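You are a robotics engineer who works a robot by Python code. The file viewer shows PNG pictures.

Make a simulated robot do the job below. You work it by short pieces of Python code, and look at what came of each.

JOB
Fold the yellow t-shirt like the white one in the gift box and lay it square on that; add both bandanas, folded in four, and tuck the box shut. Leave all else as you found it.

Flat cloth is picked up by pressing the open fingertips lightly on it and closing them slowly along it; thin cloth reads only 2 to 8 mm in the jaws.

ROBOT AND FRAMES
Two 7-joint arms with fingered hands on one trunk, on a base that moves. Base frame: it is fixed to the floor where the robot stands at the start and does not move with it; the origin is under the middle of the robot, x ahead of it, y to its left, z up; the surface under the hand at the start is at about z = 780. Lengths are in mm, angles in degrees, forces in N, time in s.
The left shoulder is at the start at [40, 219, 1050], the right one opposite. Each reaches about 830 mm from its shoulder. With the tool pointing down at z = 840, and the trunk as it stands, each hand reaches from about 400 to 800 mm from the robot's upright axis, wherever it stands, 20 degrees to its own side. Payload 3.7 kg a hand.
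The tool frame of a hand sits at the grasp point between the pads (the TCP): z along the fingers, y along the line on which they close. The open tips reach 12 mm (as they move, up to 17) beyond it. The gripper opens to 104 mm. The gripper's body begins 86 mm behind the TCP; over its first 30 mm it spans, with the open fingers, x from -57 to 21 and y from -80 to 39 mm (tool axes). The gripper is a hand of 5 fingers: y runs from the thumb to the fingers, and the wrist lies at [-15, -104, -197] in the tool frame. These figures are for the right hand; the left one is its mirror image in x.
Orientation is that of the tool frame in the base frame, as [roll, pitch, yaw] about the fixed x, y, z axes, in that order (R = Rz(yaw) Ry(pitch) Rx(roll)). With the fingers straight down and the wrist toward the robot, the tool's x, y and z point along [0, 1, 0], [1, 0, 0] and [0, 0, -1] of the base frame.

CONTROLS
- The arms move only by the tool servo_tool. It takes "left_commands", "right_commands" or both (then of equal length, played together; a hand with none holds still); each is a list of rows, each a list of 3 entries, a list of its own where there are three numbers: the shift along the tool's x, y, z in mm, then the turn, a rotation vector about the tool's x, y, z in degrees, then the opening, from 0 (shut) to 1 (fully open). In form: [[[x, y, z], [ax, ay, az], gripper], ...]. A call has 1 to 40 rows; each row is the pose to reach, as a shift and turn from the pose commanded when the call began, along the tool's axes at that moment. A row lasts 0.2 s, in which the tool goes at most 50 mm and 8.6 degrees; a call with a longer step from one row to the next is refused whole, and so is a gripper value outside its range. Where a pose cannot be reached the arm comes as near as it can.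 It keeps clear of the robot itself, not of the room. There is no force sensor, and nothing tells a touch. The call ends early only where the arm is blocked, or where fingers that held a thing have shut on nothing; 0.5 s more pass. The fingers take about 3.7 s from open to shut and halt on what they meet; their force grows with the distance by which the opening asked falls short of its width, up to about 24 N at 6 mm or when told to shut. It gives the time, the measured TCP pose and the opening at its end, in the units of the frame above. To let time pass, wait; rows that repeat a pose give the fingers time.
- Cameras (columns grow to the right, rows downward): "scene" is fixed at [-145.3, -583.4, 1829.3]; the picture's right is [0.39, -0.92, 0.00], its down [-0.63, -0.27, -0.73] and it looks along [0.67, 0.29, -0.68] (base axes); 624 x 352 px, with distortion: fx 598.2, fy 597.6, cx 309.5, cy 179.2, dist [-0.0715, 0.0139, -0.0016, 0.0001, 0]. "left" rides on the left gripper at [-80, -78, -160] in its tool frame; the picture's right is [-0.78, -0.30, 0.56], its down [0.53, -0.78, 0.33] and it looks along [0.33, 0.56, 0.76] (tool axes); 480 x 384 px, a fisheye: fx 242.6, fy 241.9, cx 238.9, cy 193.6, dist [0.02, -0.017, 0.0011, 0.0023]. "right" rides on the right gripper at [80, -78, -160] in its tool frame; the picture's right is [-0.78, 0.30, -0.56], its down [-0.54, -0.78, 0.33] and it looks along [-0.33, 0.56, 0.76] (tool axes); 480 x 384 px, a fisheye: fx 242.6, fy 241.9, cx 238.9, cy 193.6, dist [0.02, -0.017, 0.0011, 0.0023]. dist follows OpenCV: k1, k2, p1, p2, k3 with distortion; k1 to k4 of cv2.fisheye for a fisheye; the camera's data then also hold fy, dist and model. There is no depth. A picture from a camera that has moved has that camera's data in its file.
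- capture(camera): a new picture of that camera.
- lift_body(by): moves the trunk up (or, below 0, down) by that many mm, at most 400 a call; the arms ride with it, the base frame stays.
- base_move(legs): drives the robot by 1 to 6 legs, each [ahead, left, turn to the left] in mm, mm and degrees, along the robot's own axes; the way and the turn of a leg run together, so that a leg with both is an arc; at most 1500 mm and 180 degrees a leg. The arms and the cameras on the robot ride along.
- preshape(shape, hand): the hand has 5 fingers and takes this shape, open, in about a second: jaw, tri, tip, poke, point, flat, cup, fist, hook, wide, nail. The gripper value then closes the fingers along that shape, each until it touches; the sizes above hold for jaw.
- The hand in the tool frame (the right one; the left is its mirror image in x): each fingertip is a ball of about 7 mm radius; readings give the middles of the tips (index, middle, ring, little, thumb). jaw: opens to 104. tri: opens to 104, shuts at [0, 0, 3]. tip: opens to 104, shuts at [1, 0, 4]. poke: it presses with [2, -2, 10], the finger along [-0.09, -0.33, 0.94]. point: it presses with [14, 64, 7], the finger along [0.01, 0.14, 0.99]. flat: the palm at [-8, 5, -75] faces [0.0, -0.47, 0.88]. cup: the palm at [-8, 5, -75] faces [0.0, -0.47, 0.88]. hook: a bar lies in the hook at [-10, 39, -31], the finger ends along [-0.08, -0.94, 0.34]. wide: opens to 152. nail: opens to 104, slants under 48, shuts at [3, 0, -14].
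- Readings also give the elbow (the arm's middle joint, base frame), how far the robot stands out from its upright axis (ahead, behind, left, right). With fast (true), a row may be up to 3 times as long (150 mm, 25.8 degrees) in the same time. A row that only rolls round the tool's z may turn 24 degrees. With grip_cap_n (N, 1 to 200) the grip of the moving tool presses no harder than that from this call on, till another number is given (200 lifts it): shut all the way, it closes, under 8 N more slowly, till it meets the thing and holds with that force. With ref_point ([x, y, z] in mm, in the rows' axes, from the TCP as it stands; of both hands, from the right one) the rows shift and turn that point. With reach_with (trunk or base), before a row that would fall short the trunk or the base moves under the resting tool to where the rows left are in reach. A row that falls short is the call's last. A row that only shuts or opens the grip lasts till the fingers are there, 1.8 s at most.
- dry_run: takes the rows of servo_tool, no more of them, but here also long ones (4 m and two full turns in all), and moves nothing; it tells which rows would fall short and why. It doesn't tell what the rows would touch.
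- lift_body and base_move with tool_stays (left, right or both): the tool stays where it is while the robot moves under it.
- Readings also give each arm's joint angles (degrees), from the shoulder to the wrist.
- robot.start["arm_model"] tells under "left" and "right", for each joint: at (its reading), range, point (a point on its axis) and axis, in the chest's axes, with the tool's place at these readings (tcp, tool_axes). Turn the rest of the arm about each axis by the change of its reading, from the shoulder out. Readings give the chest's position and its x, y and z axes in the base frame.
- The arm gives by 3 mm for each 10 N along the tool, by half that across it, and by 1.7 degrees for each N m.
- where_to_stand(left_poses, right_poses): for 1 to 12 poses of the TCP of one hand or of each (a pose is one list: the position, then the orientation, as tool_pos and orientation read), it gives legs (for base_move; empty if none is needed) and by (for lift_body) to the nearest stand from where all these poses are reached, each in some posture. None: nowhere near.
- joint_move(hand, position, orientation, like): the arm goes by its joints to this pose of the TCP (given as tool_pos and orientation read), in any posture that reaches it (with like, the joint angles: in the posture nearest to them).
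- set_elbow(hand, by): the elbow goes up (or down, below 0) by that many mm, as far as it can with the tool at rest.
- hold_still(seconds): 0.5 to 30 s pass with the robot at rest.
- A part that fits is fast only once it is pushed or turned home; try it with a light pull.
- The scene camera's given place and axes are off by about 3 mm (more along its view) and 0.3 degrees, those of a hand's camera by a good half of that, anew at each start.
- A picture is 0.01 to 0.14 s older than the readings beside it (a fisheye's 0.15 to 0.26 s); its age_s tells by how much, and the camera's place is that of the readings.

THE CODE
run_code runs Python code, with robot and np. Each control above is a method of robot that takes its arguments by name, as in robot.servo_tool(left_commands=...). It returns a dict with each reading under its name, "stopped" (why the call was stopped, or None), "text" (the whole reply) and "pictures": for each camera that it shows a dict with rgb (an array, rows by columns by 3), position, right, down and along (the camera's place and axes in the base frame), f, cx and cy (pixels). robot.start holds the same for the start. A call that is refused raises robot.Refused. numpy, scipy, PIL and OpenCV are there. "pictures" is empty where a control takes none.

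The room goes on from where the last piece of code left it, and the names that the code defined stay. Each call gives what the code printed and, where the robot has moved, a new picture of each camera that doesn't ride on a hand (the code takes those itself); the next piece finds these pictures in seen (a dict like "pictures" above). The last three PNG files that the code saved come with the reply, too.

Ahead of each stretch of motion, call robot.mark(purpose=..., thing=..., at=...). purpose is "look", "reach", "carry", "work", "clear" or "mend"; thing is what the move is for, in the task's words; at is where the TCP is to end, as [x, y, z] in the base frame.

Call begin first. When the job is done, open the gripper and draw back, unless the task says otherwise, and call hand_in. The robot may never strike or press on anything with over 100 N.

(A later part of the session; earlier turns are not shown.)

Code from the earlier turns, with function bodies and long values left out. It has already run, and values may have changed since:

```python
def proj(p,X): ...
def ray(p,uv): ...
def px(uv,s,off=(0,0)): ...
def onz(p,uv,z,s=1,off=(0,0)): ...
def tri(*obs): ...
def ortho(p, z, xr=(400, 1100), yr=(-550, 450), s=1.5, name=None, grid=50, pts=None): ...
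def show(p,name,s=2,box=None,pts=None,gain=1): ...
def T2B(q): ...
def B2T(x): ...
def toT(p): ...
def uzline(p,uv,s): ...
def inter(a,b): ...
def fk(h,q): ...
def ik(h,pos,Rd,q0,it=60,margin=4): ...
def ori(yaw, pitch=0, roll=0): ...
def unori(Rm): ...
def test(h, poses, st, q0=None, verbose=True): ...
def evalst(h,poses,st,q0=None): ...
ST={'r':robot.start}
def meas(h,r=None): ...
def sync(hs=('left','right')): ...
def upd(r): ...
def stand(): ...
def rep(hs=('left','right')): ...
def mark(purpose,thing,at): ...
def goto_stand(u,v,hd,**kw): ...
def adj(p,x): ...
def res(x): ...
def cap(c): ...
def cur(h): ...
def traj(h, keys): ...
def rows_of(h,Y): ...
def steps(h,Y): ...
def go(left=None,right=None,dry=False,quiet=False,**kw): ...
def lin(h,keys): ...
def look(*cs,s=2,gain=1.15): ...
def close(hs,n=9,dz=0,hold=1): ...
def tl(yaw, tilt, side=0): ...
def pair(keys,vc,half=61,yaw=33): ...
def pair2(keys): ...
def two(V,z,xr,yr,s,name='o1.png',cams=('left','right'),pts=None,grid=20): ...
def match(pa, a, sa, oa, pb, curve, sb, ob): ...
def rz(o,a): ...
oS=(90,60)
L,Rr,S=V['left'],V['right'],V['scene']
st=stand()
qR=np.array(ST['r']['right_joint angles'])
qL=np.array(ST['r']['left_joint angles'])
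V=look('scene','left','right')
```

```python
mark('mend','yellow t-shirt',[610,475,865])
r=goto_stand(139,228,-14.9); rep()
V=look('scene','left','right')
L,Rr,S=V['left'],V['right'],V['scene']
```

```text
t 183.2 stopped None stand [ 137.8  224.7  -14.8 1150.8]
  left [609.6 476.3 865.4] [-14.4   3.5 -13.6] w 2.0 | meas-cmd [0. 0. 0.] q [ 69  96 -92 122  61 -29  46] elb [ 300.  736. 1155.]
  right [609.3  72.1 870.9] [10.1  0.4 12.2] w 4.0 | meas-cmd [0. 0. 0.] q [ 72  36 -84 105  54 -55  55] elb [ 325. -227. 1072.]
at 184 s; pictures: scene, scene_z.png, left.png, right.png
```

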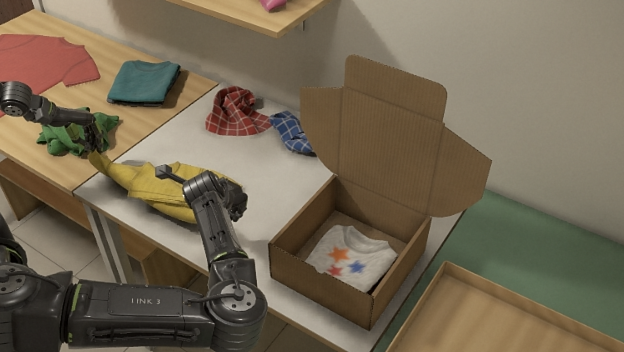

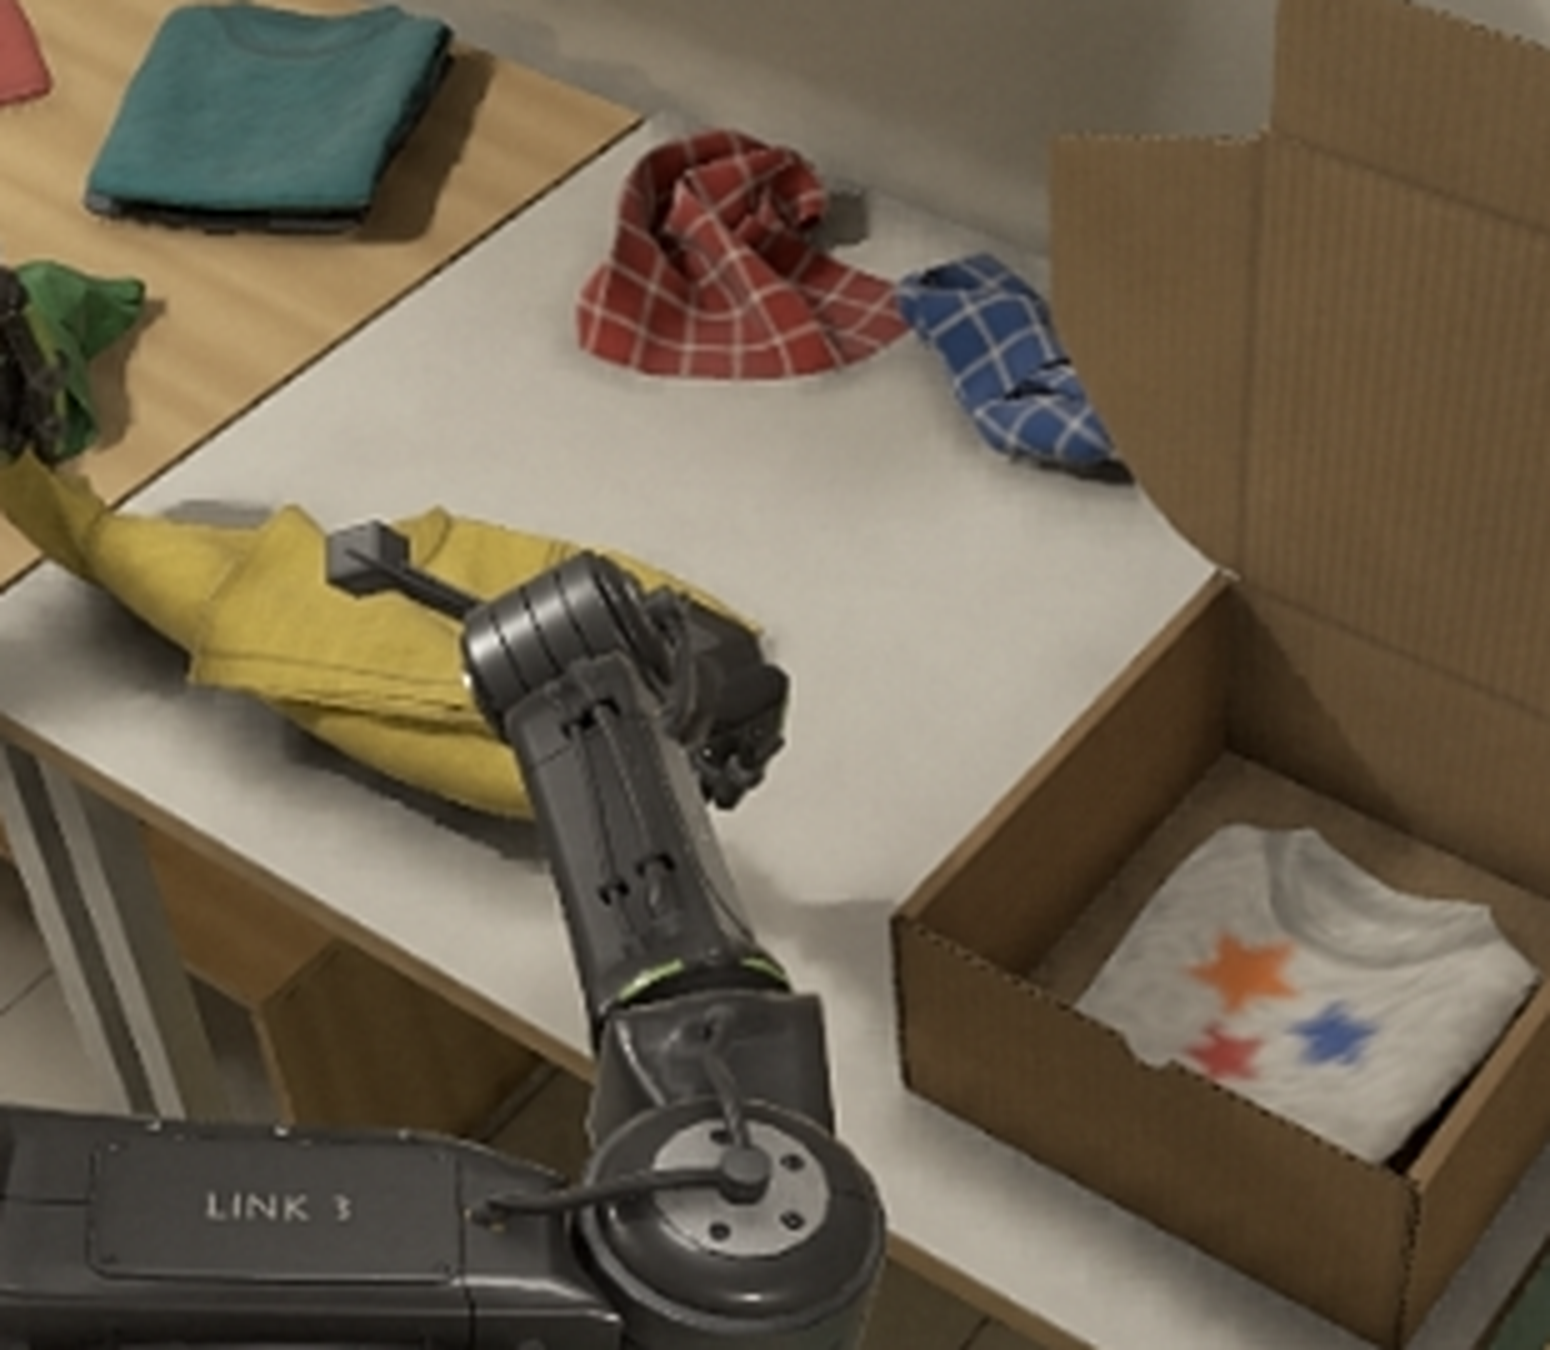

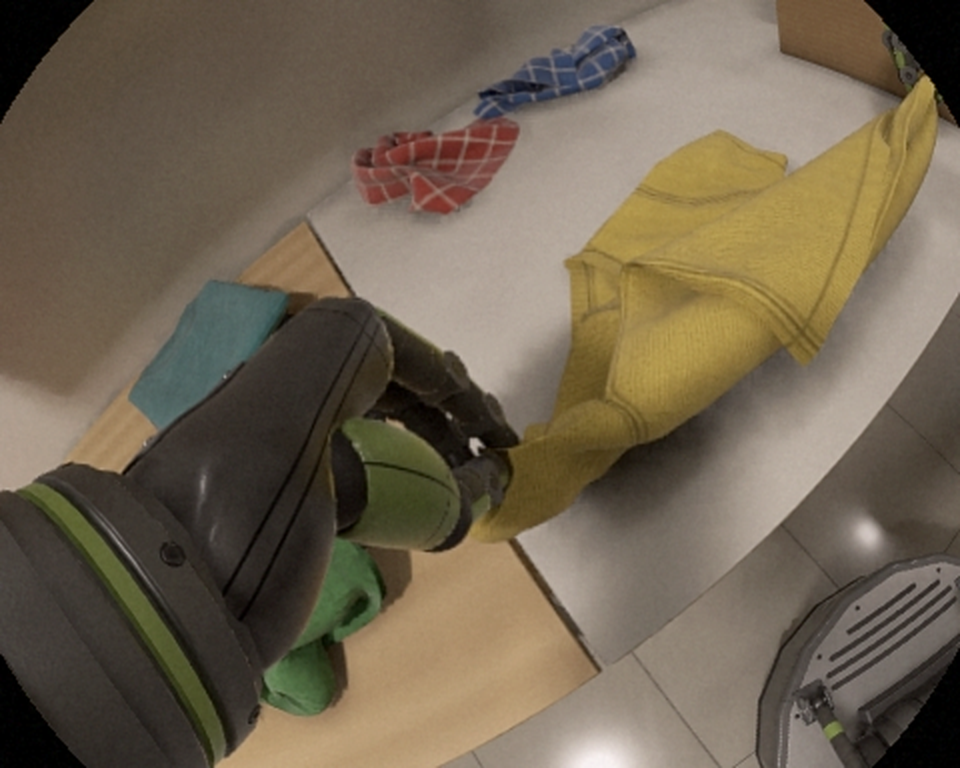

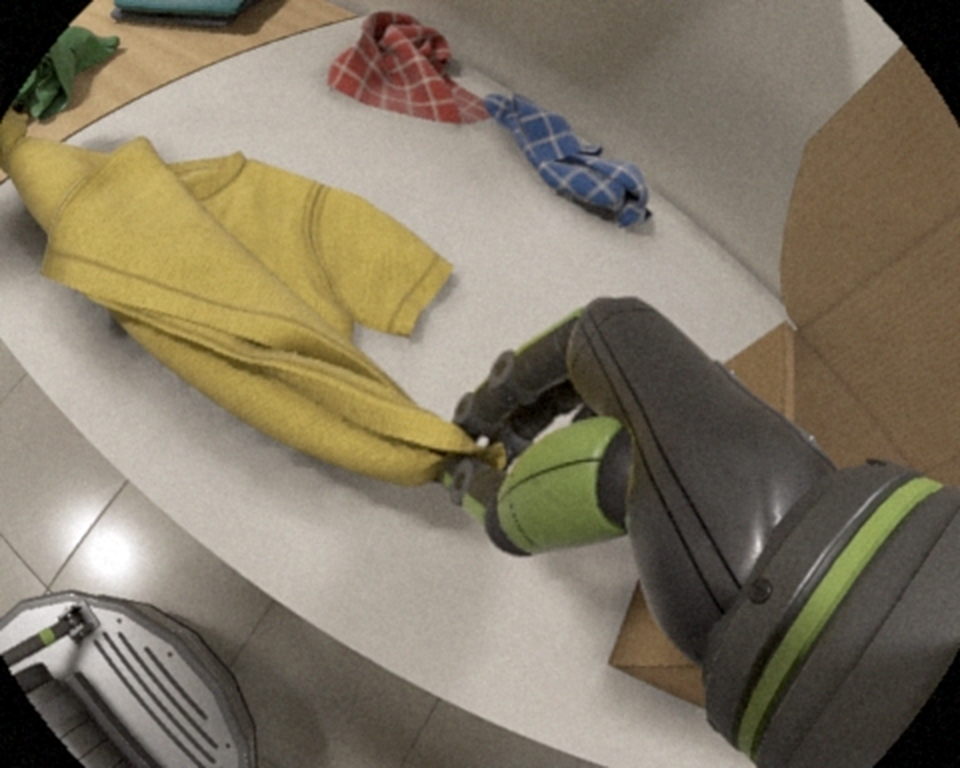

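```python
mark('mend','yellow t-shirt',[565,375,865])
r=go(left=[(3,[606,478,812]+tl(-15,0,-12)+[0]),(7,[606,480,815]+tl(-15,0,-12)+[0.3]),(10,[598,470,858]+tl(-15,10,-10)+[0.42]),(14,[562,380,868]+tl(-15,30,0)+[0.45])],
     right=[(3,[605,72,845,10,0,12,0]),(14,[605,72,845,10,0,12,0])])
V=look('scene','left','right')
L,Rr,S=V['left'],V['right'],V['scene']
```

```text
t 187.4 stopped None stand [ 137.9  224.7  -14.8 1150.8]
  left [573.3 405.3 865.4] [-16.1  24.9   4.3] w 46.5 | meas-cmd [11.3 25.3 -2.6] q [  63   84 -107  144  -18  -64   97] elb [ 354.  718. 1122.]
  right [605.1  71.5 845. ] [10.2 -0.1 11.9] w 4.0 | meas-cmd [ 0.1 -0.5  0. ] q [ 70  36 -86 104  51 -54  55] elb [ 321. -225. 1059.]
  wall 31s
at 187 s; pictures: scene, scene_z.png, left.png, right.png
```

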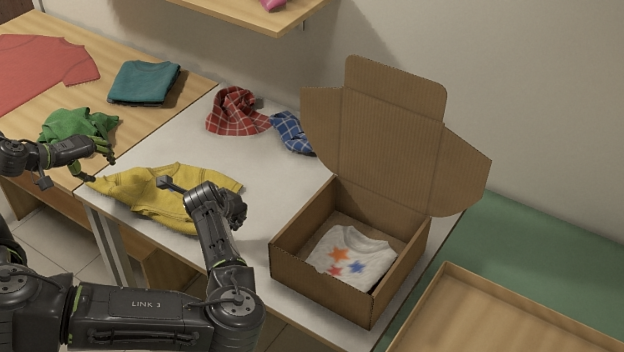

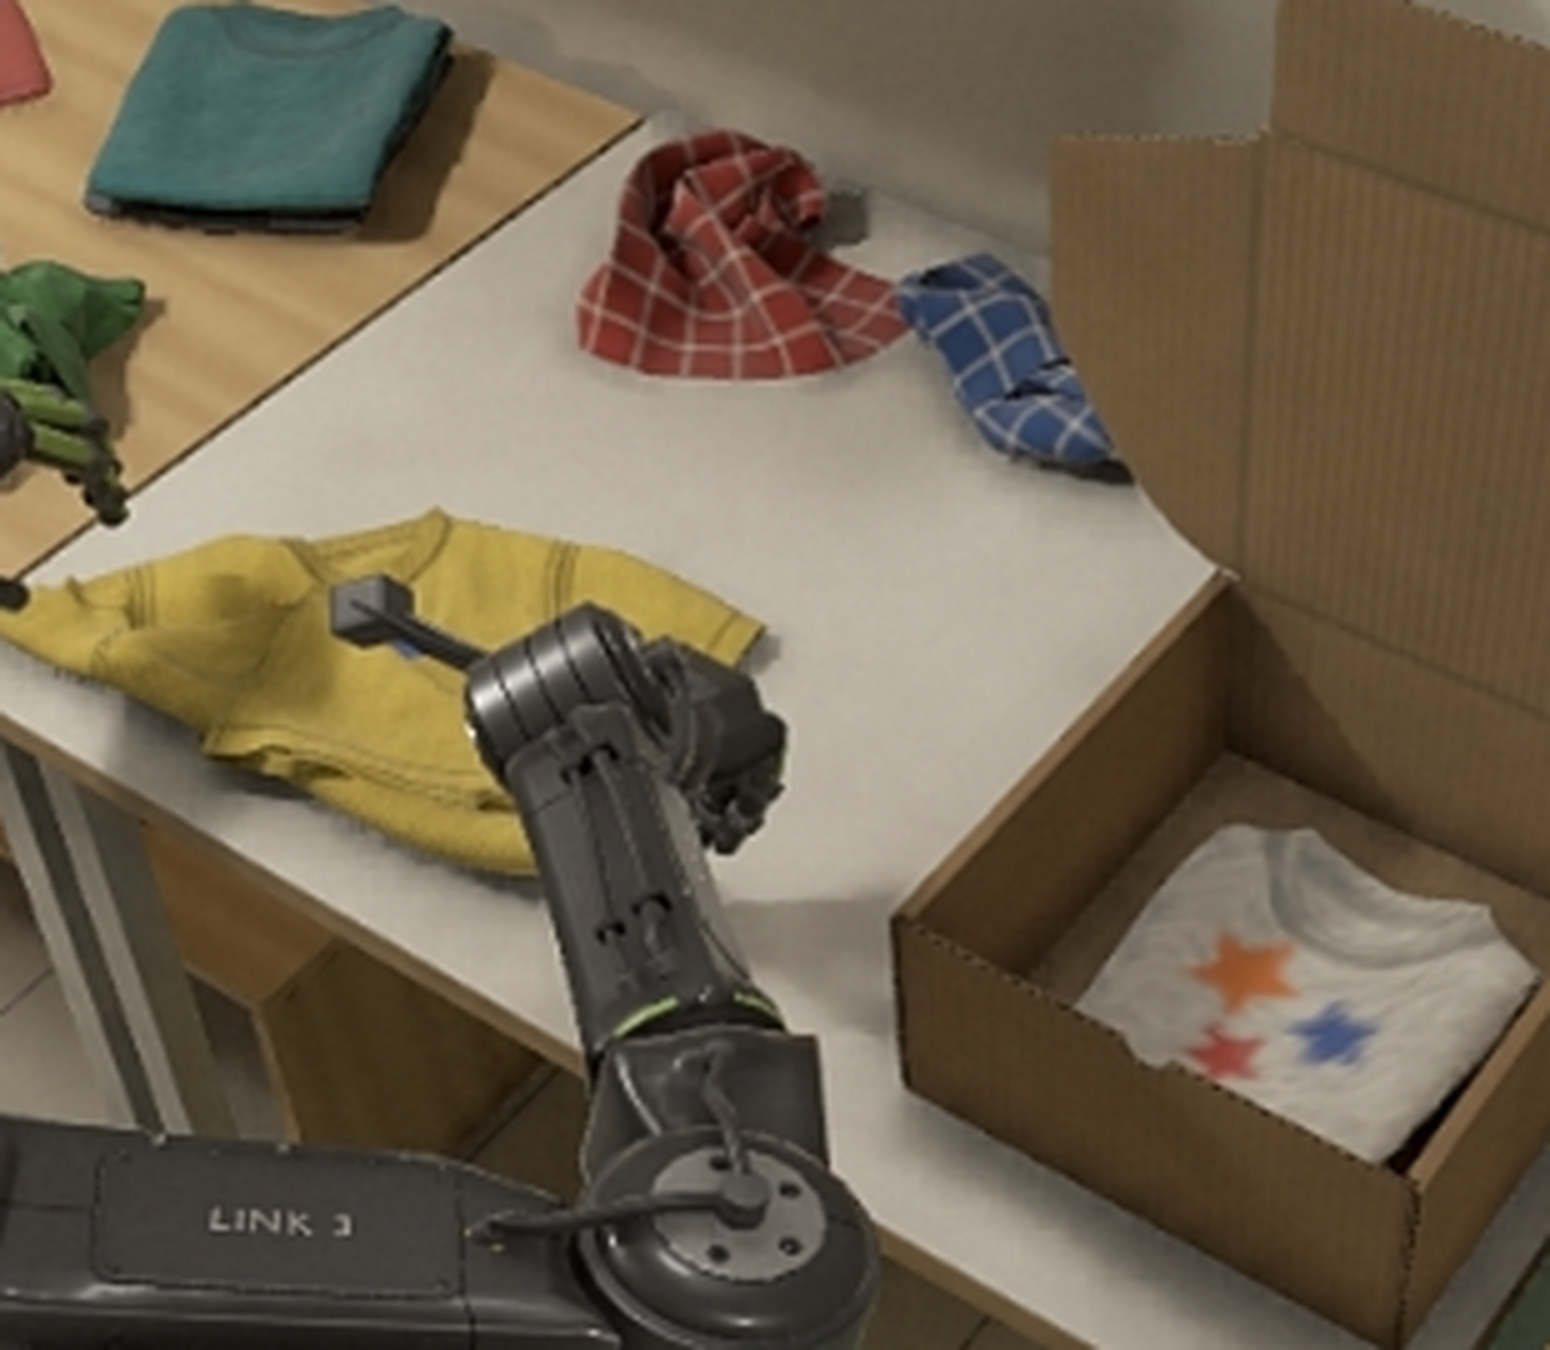

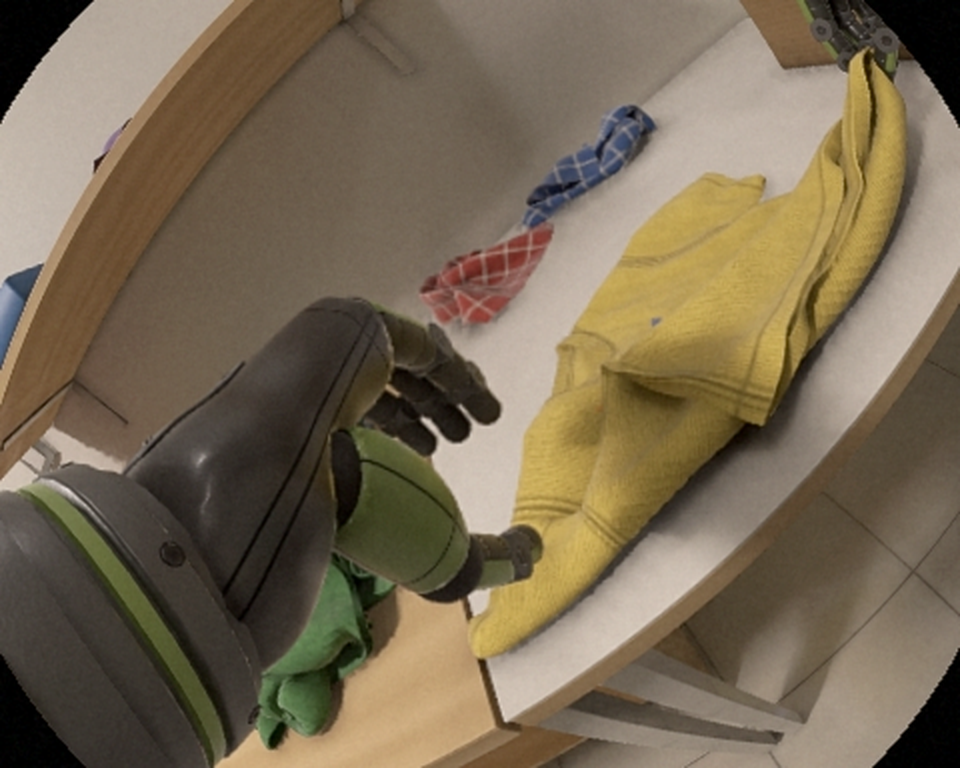

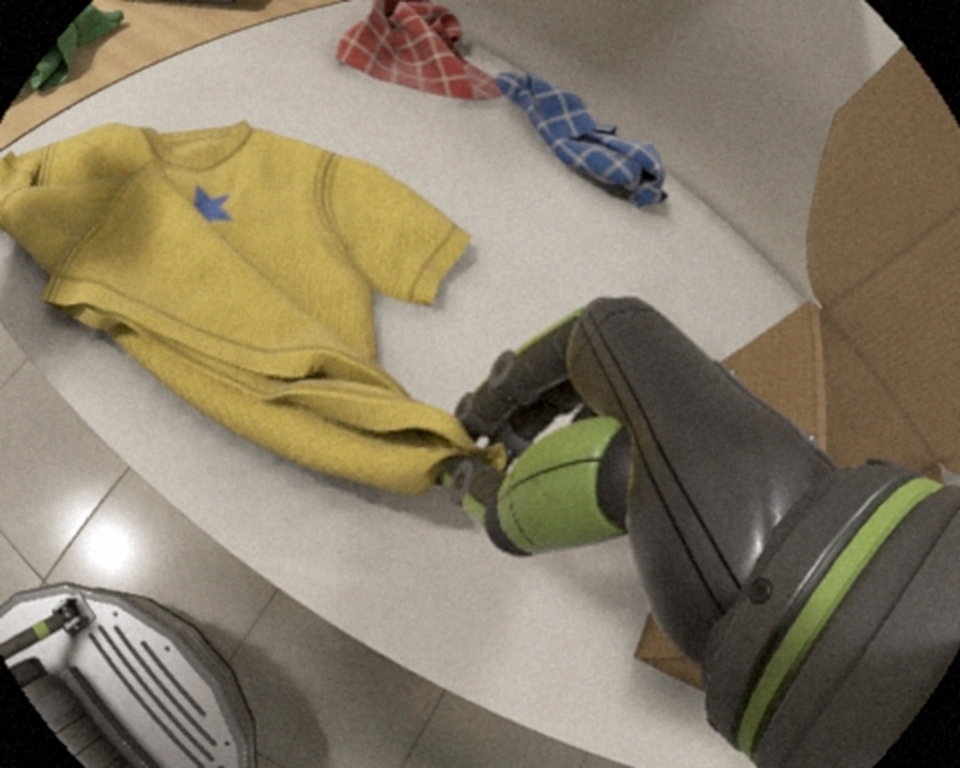

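```python
sync(('left',))
print(ST['r']['text'][:600])
show(L,'b.png',8,(320,140,440,250),gain=1.2)
show(Rr,'a.png',8,(0,100,120,210),gain=1.2)
print('corner',tri((L,(763,427),2),(Rr,(45,301),2),(S,(203,750),5,oS)))
two(V,800,(520,680),(240,400),5)
```

```text
time_s: 187.4
left_tool_pos: [637.6, 294.0, 865.4]
left_orientation: [155.0, -3.9, 65.2]
left_width: 46.5
left_shape: jaw
left_fingertips: [[-5.9, 30.2, 4.0], [11.1, 31.3, 4.1], [28.2, 31.0, 0.4], [42.2, 31.8, -11.9], [-0.8, -32.2, 2.9]]
left_joint angles: [62.9, 83.7, -107.1, 144.0, -18.0, -63.9, 97.4]
left_elbow: [479.1, 641.1, 1122.0]
left hand out of reach, approached as far as the arm can: row 13 (row 13: joint 4 at its end (1 is at the shoulder); short by 12.0 mm and 2.0 degrees)
right_tool_pos: [608.0, -40.0, 845.0]
right_orientation: [-179.9, -11.9, 89.7]
right_width: 4.0
right_shape: 
corner (array([556.4, 307.2, 794.2]), [3.1, 0.4, 3.0])
at 187 s; pictures: b.png, a.png, o1.png
```

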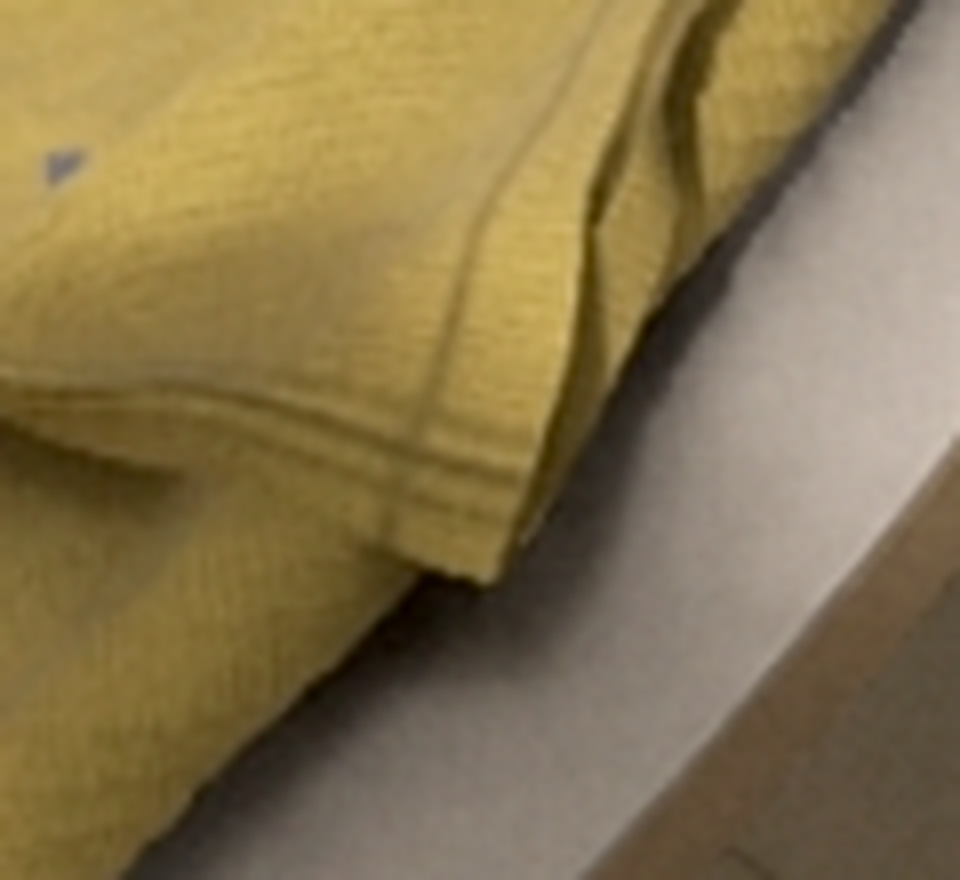

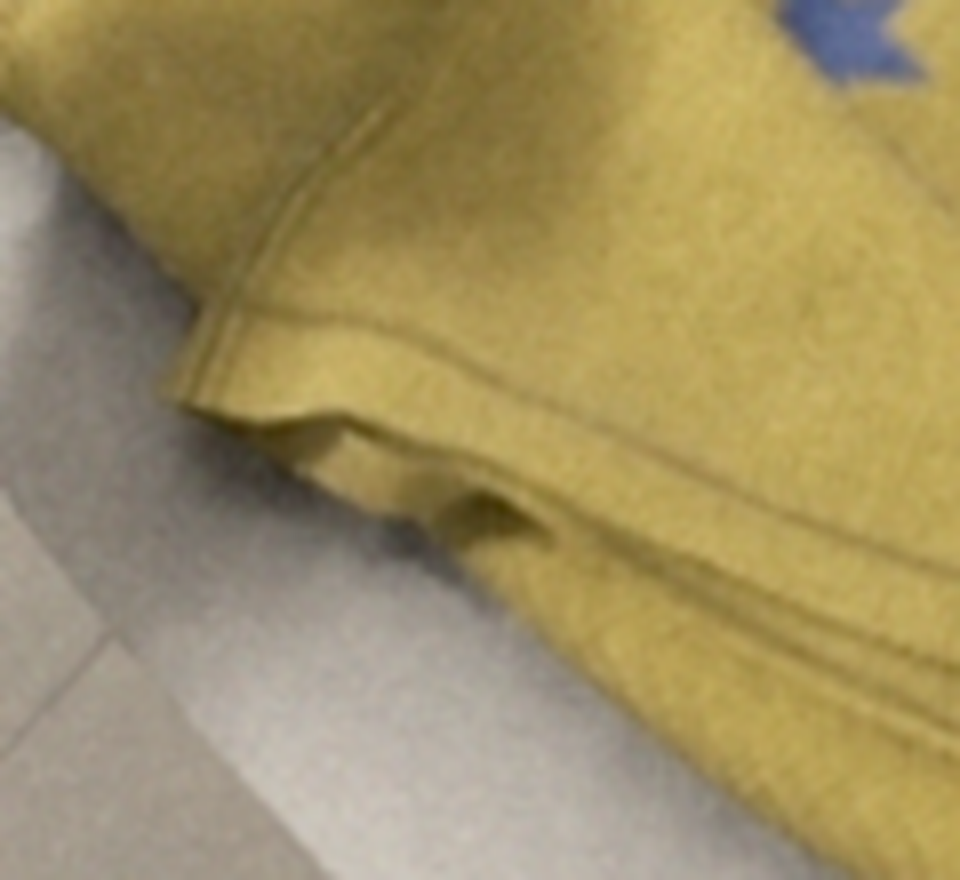

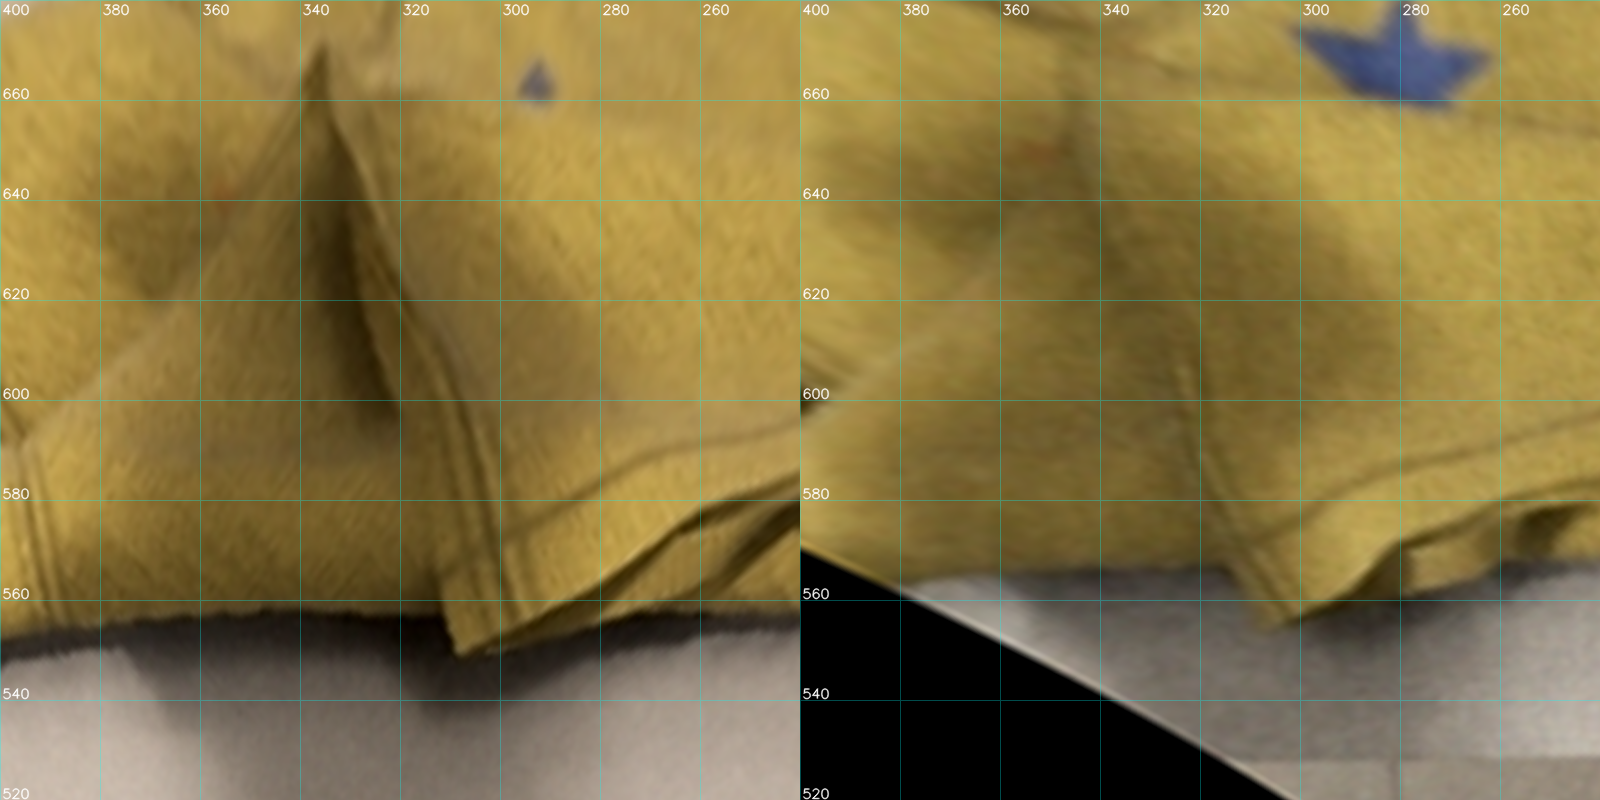

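```python
keys=[(5,[548,325,845]+tl(-10,40)+[0.34]),(8,[548,299,812]+tl(-5,45)+[0.3]),(9,[552,297,808.5]+tl(-5,45)+[0.3])]
qL=np.array(ST['r']['left_joint angles'])
test('left',[k[1][:6] for k in keys]+[[574,297,807]+tl(-5,45)],stand(),qL)
r=go(left=keys,dry=True)
```

```text
left [548, 325, 845, np.float64(-12.962478999960108), np.float64(39.27345020734953), np.float64(8.290120150562661)] err 0.0 [  49.   53. -111.  138.  -41. -102.   99.] elbow [ 439.  624. 1010.] wrist [344. 358. 932.]
left [548, 299, 812, np.float64(-7.053226656798625), np.float64(44.78238499876504), np.float64(4.981069393700203)] err 0.0 [  41.   44. -108.  127.  -49. -106.  103.] elbow [433. 587. 962.] wrist [336. 323. 879.]
left [552, 297, 808.5, np.float64(-7.053226656798625), np.float64(44.78238499876504), np.float64(4.981069393700203)] err 0.0 [  39.   44. -105.  126.  -50. -104.  102.] elbow [427. 589. 958.] wrist [340. 321. 875.]
left [574, 297, 807, np.float64(-7.053226656798625), np.float64(44.78238499876504), np.float64(4.981069393700203)] err 0.0 [  38.   45. -101.  124.  -48. -100.  102.] elbow [426. 594. 961.] wrist [362. 321. 874.]
{'left': (np.float64(20.8), np.float64(3.7))}
left hand would fall short: row 1, 2 (row 1: joint 4 at its end (1 is at the shoulder); short by 7.0 mm and 1.0 degrees; another posture of the arm reaches the last pose; with reach_with the robot looks for a place from which the rows are in reach)
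left fingertips at the last pose, as now bent (base frame): [[619.0, 179.0, 826.0], [623.0, 196.0, 827.0], [625.0, 212.0, 831.0], [621.0, 228.0, 841.0], [578.0, 198.0, 784.0]]
at 187 s; pictures: scene
```

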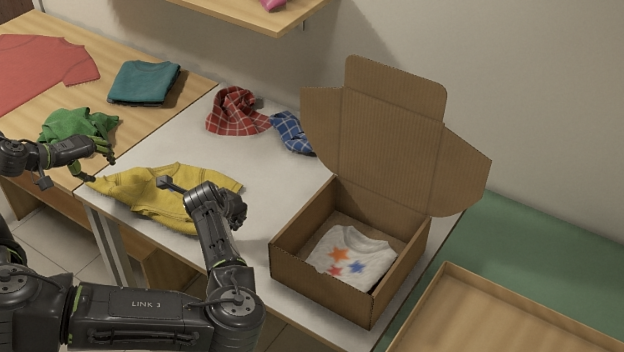

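```python
mark('reach','yellow t-shirt',[552,297,809])
r=goto_stand(45,225,-14.8,tool_stays='both'); rep()
r=go(left=[(4,[556,335,845]+tl(-10,38)+[0.34]),(8,[550,298,811]+tl(-5,45)+[0.3])])
V=look('scene','left','right')
L,Rr,S=V['left'],V['right'],V['scene']
```

```text
t 190.0 stopped None stand [  45.5  220.7  -14.6 1150.2]
  left [574.7 405.7 864.3] [-16.1  24.8   4.3] w 46.5 | meas-cmd [0. 0. 0.] q [  72   78 -104  128   -5  -53   93] elb [ 294.  701. 1119.]
  right [606.4  72.4 844.2] [ 9.8 -0.  12.1] w 4.0 | meas-cmd [0. 0. 0.] q [ 73  24 -85  79  62 -48  40] elb [ 277. -176. 1066.]
t 192.2 stopped None stand [  45.5  220.8  -14.6 1150.5]
  left [549.1 297.3 811.3] [-7.3 44.7  5.2] w 31.4 | meas-cmd [-0.9 -0.7  0.3] q [  52   46 -106  118  -37  -93  109] elb [ 368.  587. 1001.]
  wall 27s
at 192 s; pictures: scene, scene_z.png, left.png, right.png
```

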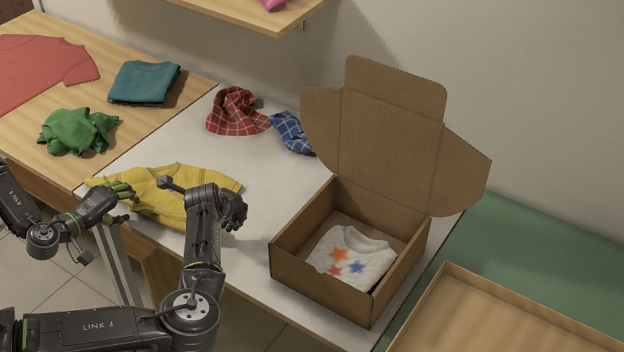

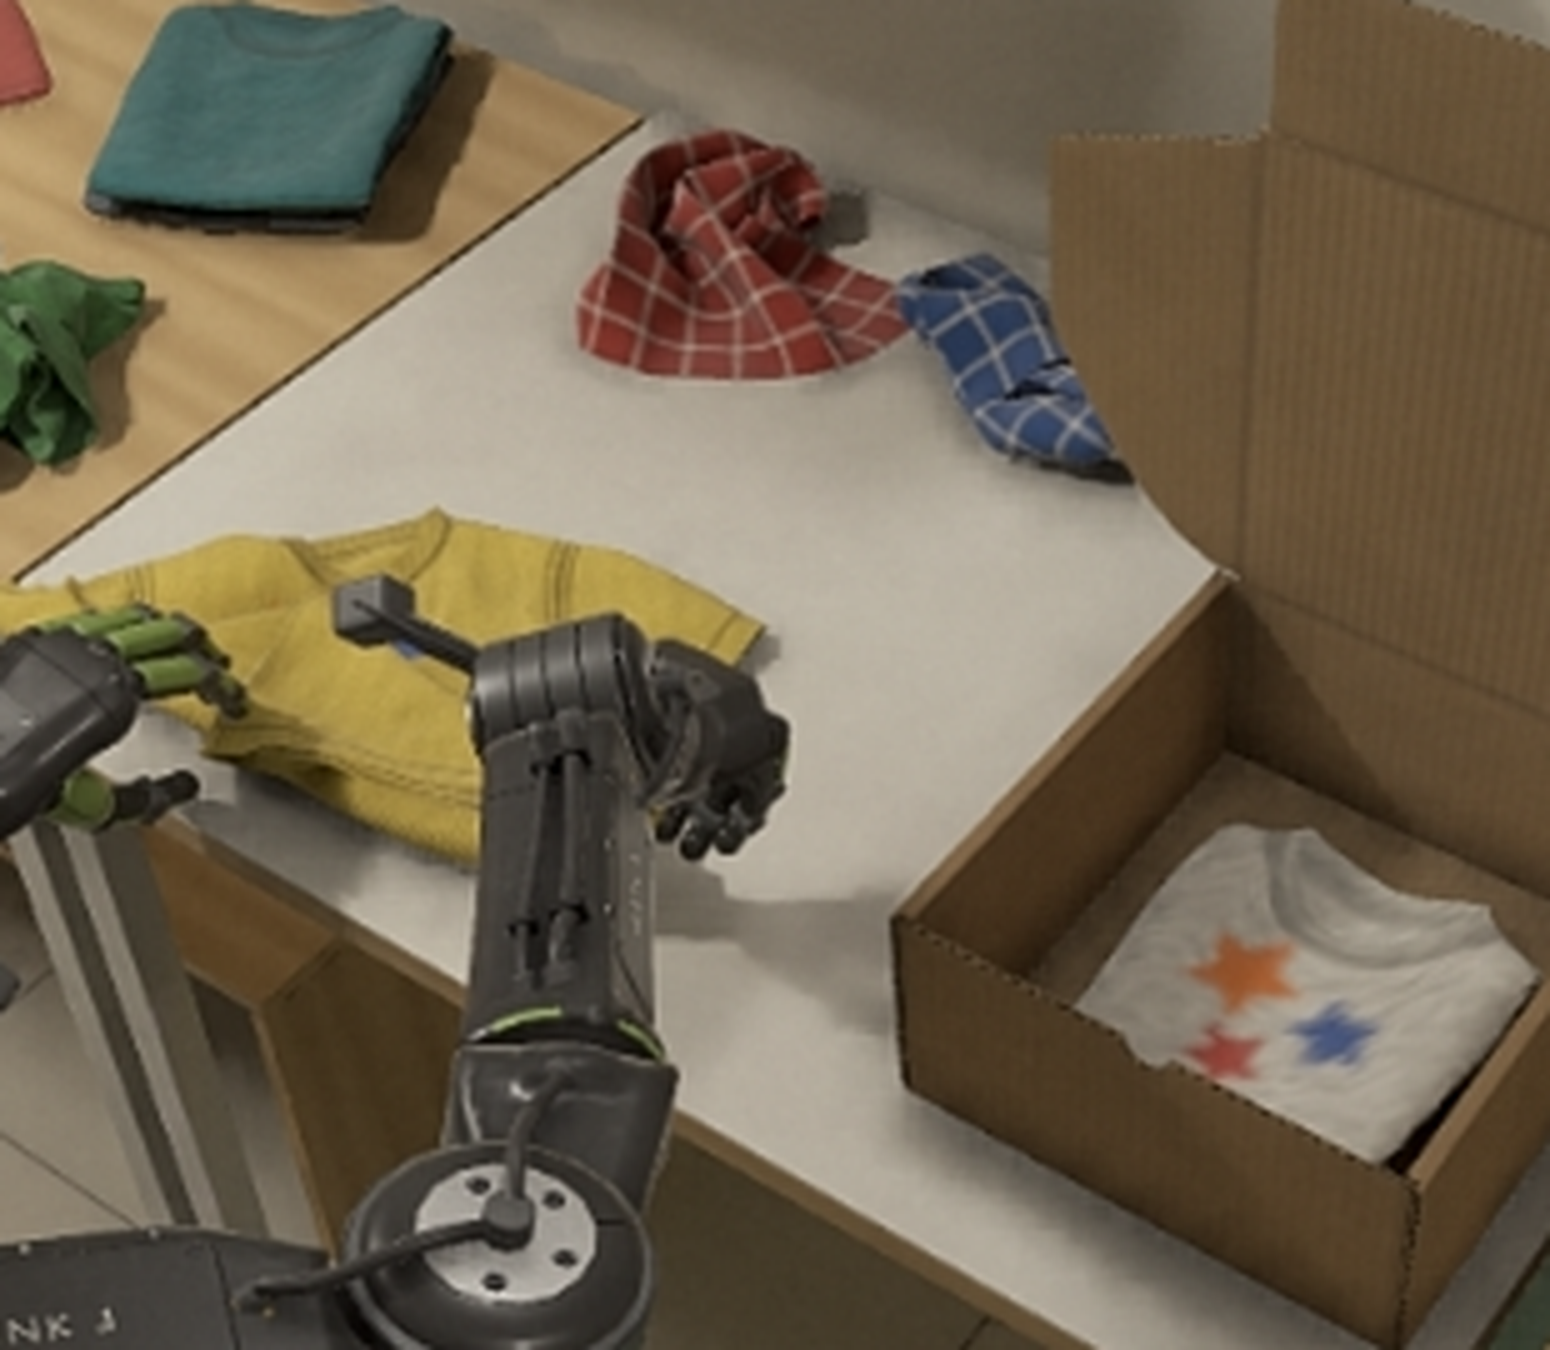

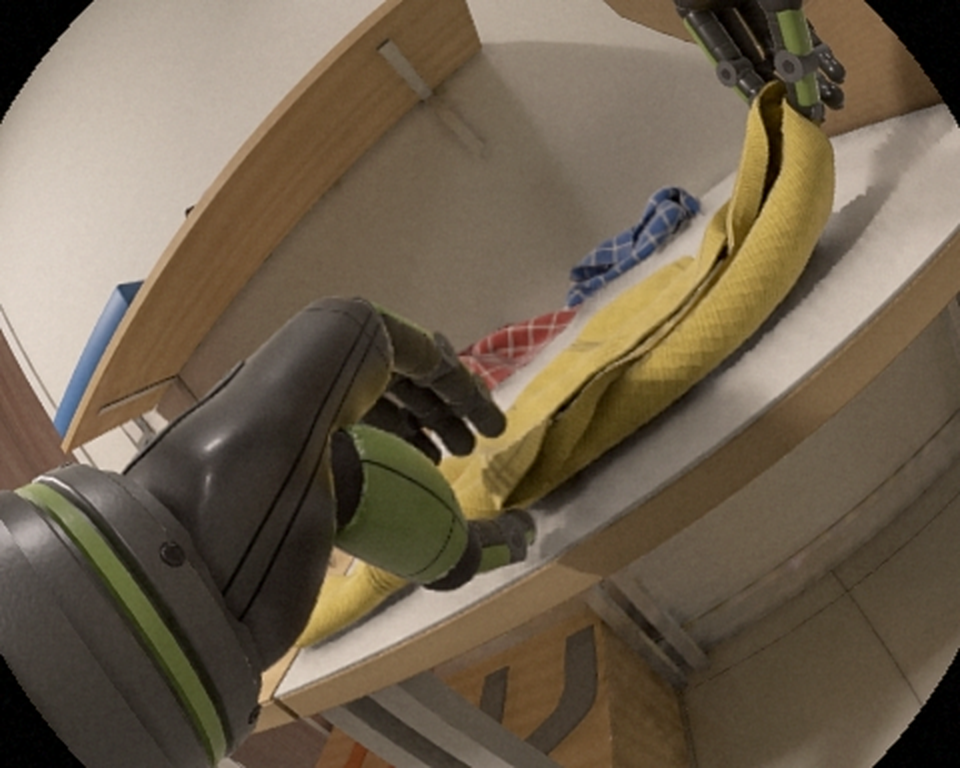

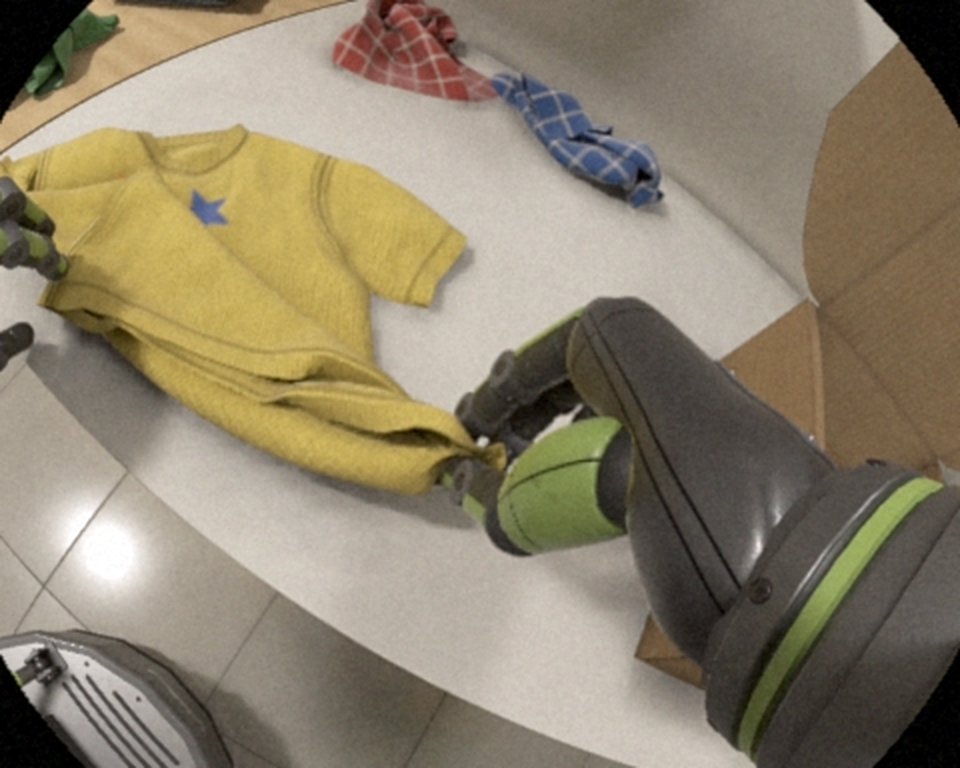

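```python
def tips(h):
    p,Rm=meas(h); return np.array([p+Rm@np.array(t) for t in ST['r'][h+'_fingertips']])
print(tips('left').round(1))
print('corner',tri((L,(503,507),2),(Rr,(39,303),2)))
print('thumb',tri((L,(521,521),2),(Rr,(22,336),2)))
show(L,'b.png',10,(215,180,325,290),gain=1.4,pts=np.vstack([tips('left')[[0,4]],[[555,305,780],[565,305,780],[545,305,780]]]))
# table edge height
for a in [(620,525),(760,420)]: print(onz(L,a,780,2).round(1))
```

```text
[[567.3 289.  824. ]
 [568.1 305.9 825.5]
 [568.2 322.3 829.8]
 [561.5 336.2 840. ]
 [534.6 300.1 792.1]]
corner (array([555. , 306.3, 795.9]), [2.0, 2.0])
thumb (array([535.5, 296.8, 795. ]), [2.8, 2.8])
[515.8 261.  780. ]
[517.8 203.  780. ]
at 192 s; pictures: b.png
```

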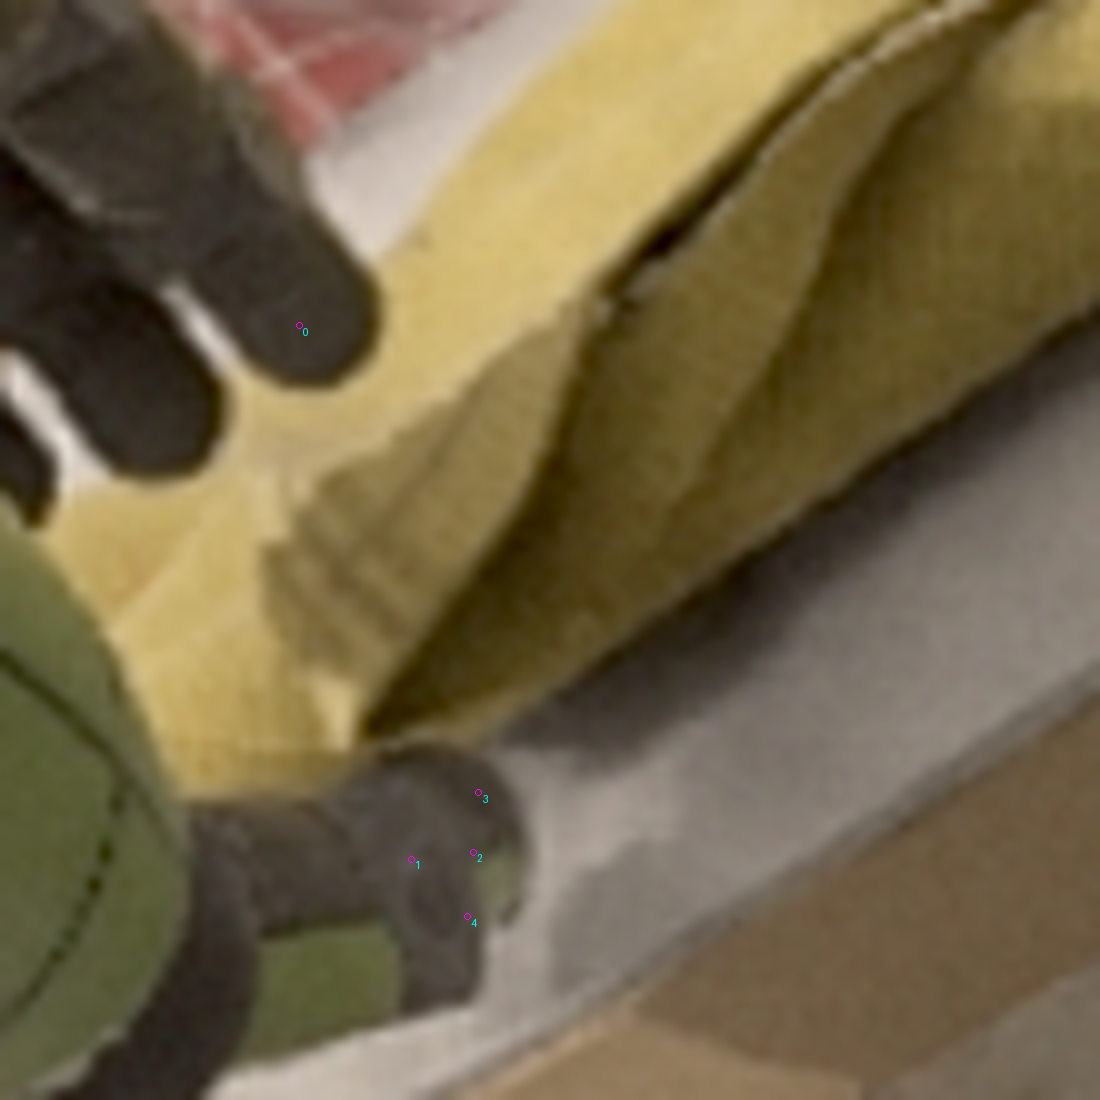

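```python
mark('reach','yellow t-shirt',[578,300,807])
o=tl(-5,45)
r=go(left=[(1,[556,301,807]+o+[0.3]),(4,[578,300,806.5]+o+[0.3])])
V=look('left');show(V['left'],'b.png',8,(200,170,330,300),gain=1.4)
```

```text
t 193.2 stopped None stand [  45.6  220.8  -14.6 1150.2]
  left [577.6 299.4 806.6] [-7.4 44.7  5.2] w 31.4 | meas-cmd [-0.4 -0.6  0.1] q [  54   46 -106  113  -35  -89  111] elb [ 374.  585. 1008.]
  wall 10s
at 193 s; pictures: scene, left.png, b.png
```

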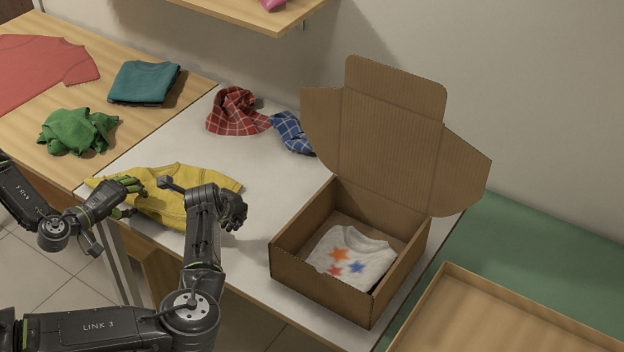

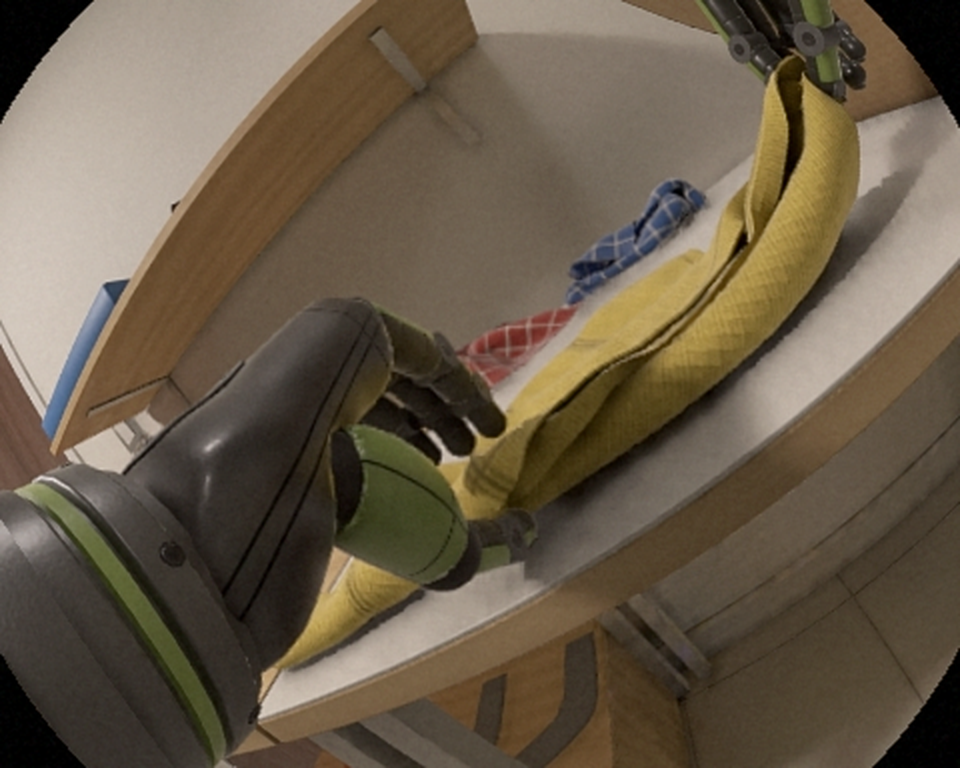

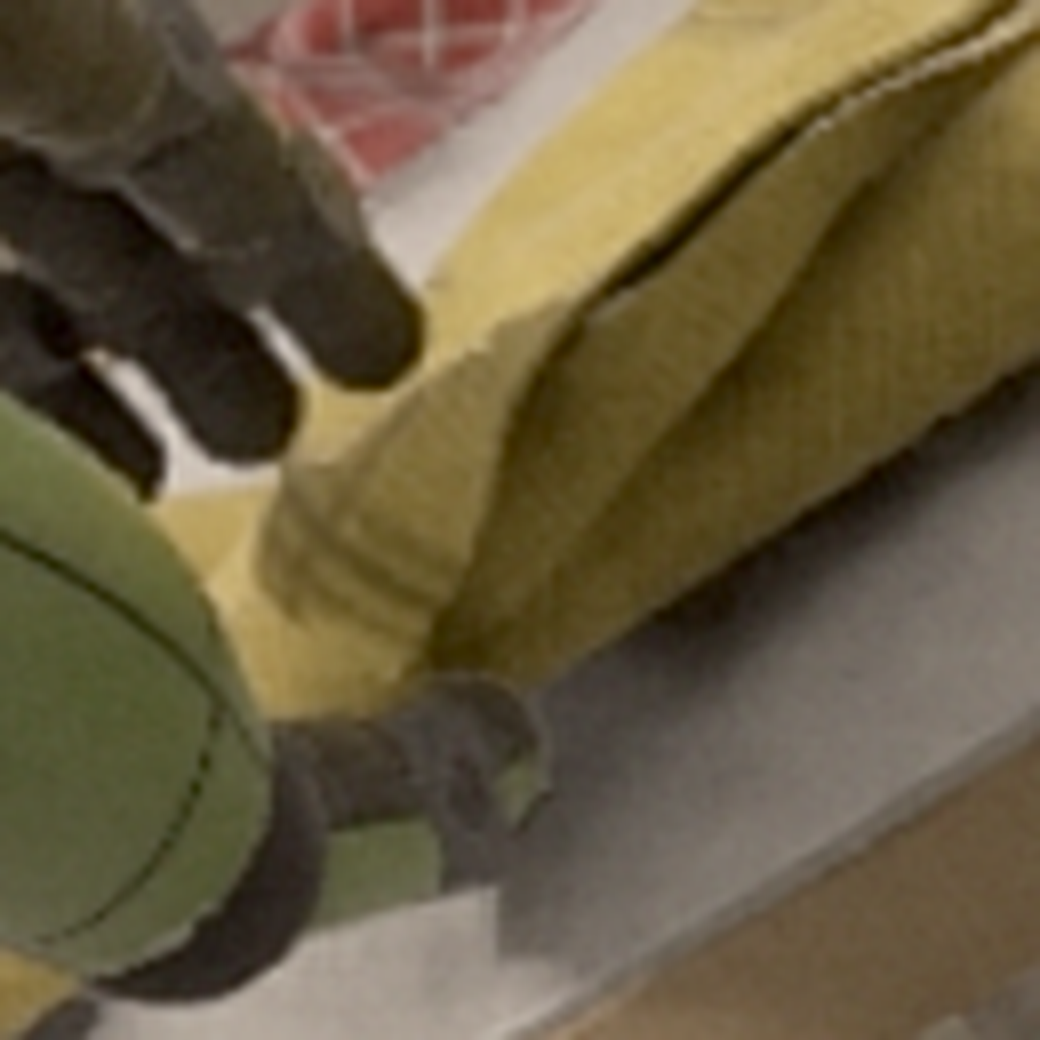

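```python
V=look('scene','right'); show(V['right'],'a.png',10,(0,100,100,200),gain=1.3); show(V['scene'],'b.png',14,(95,175,175,235),gain=1.3)
```

```text
at 193 s; pictures: right.png, a.png, b.png
```

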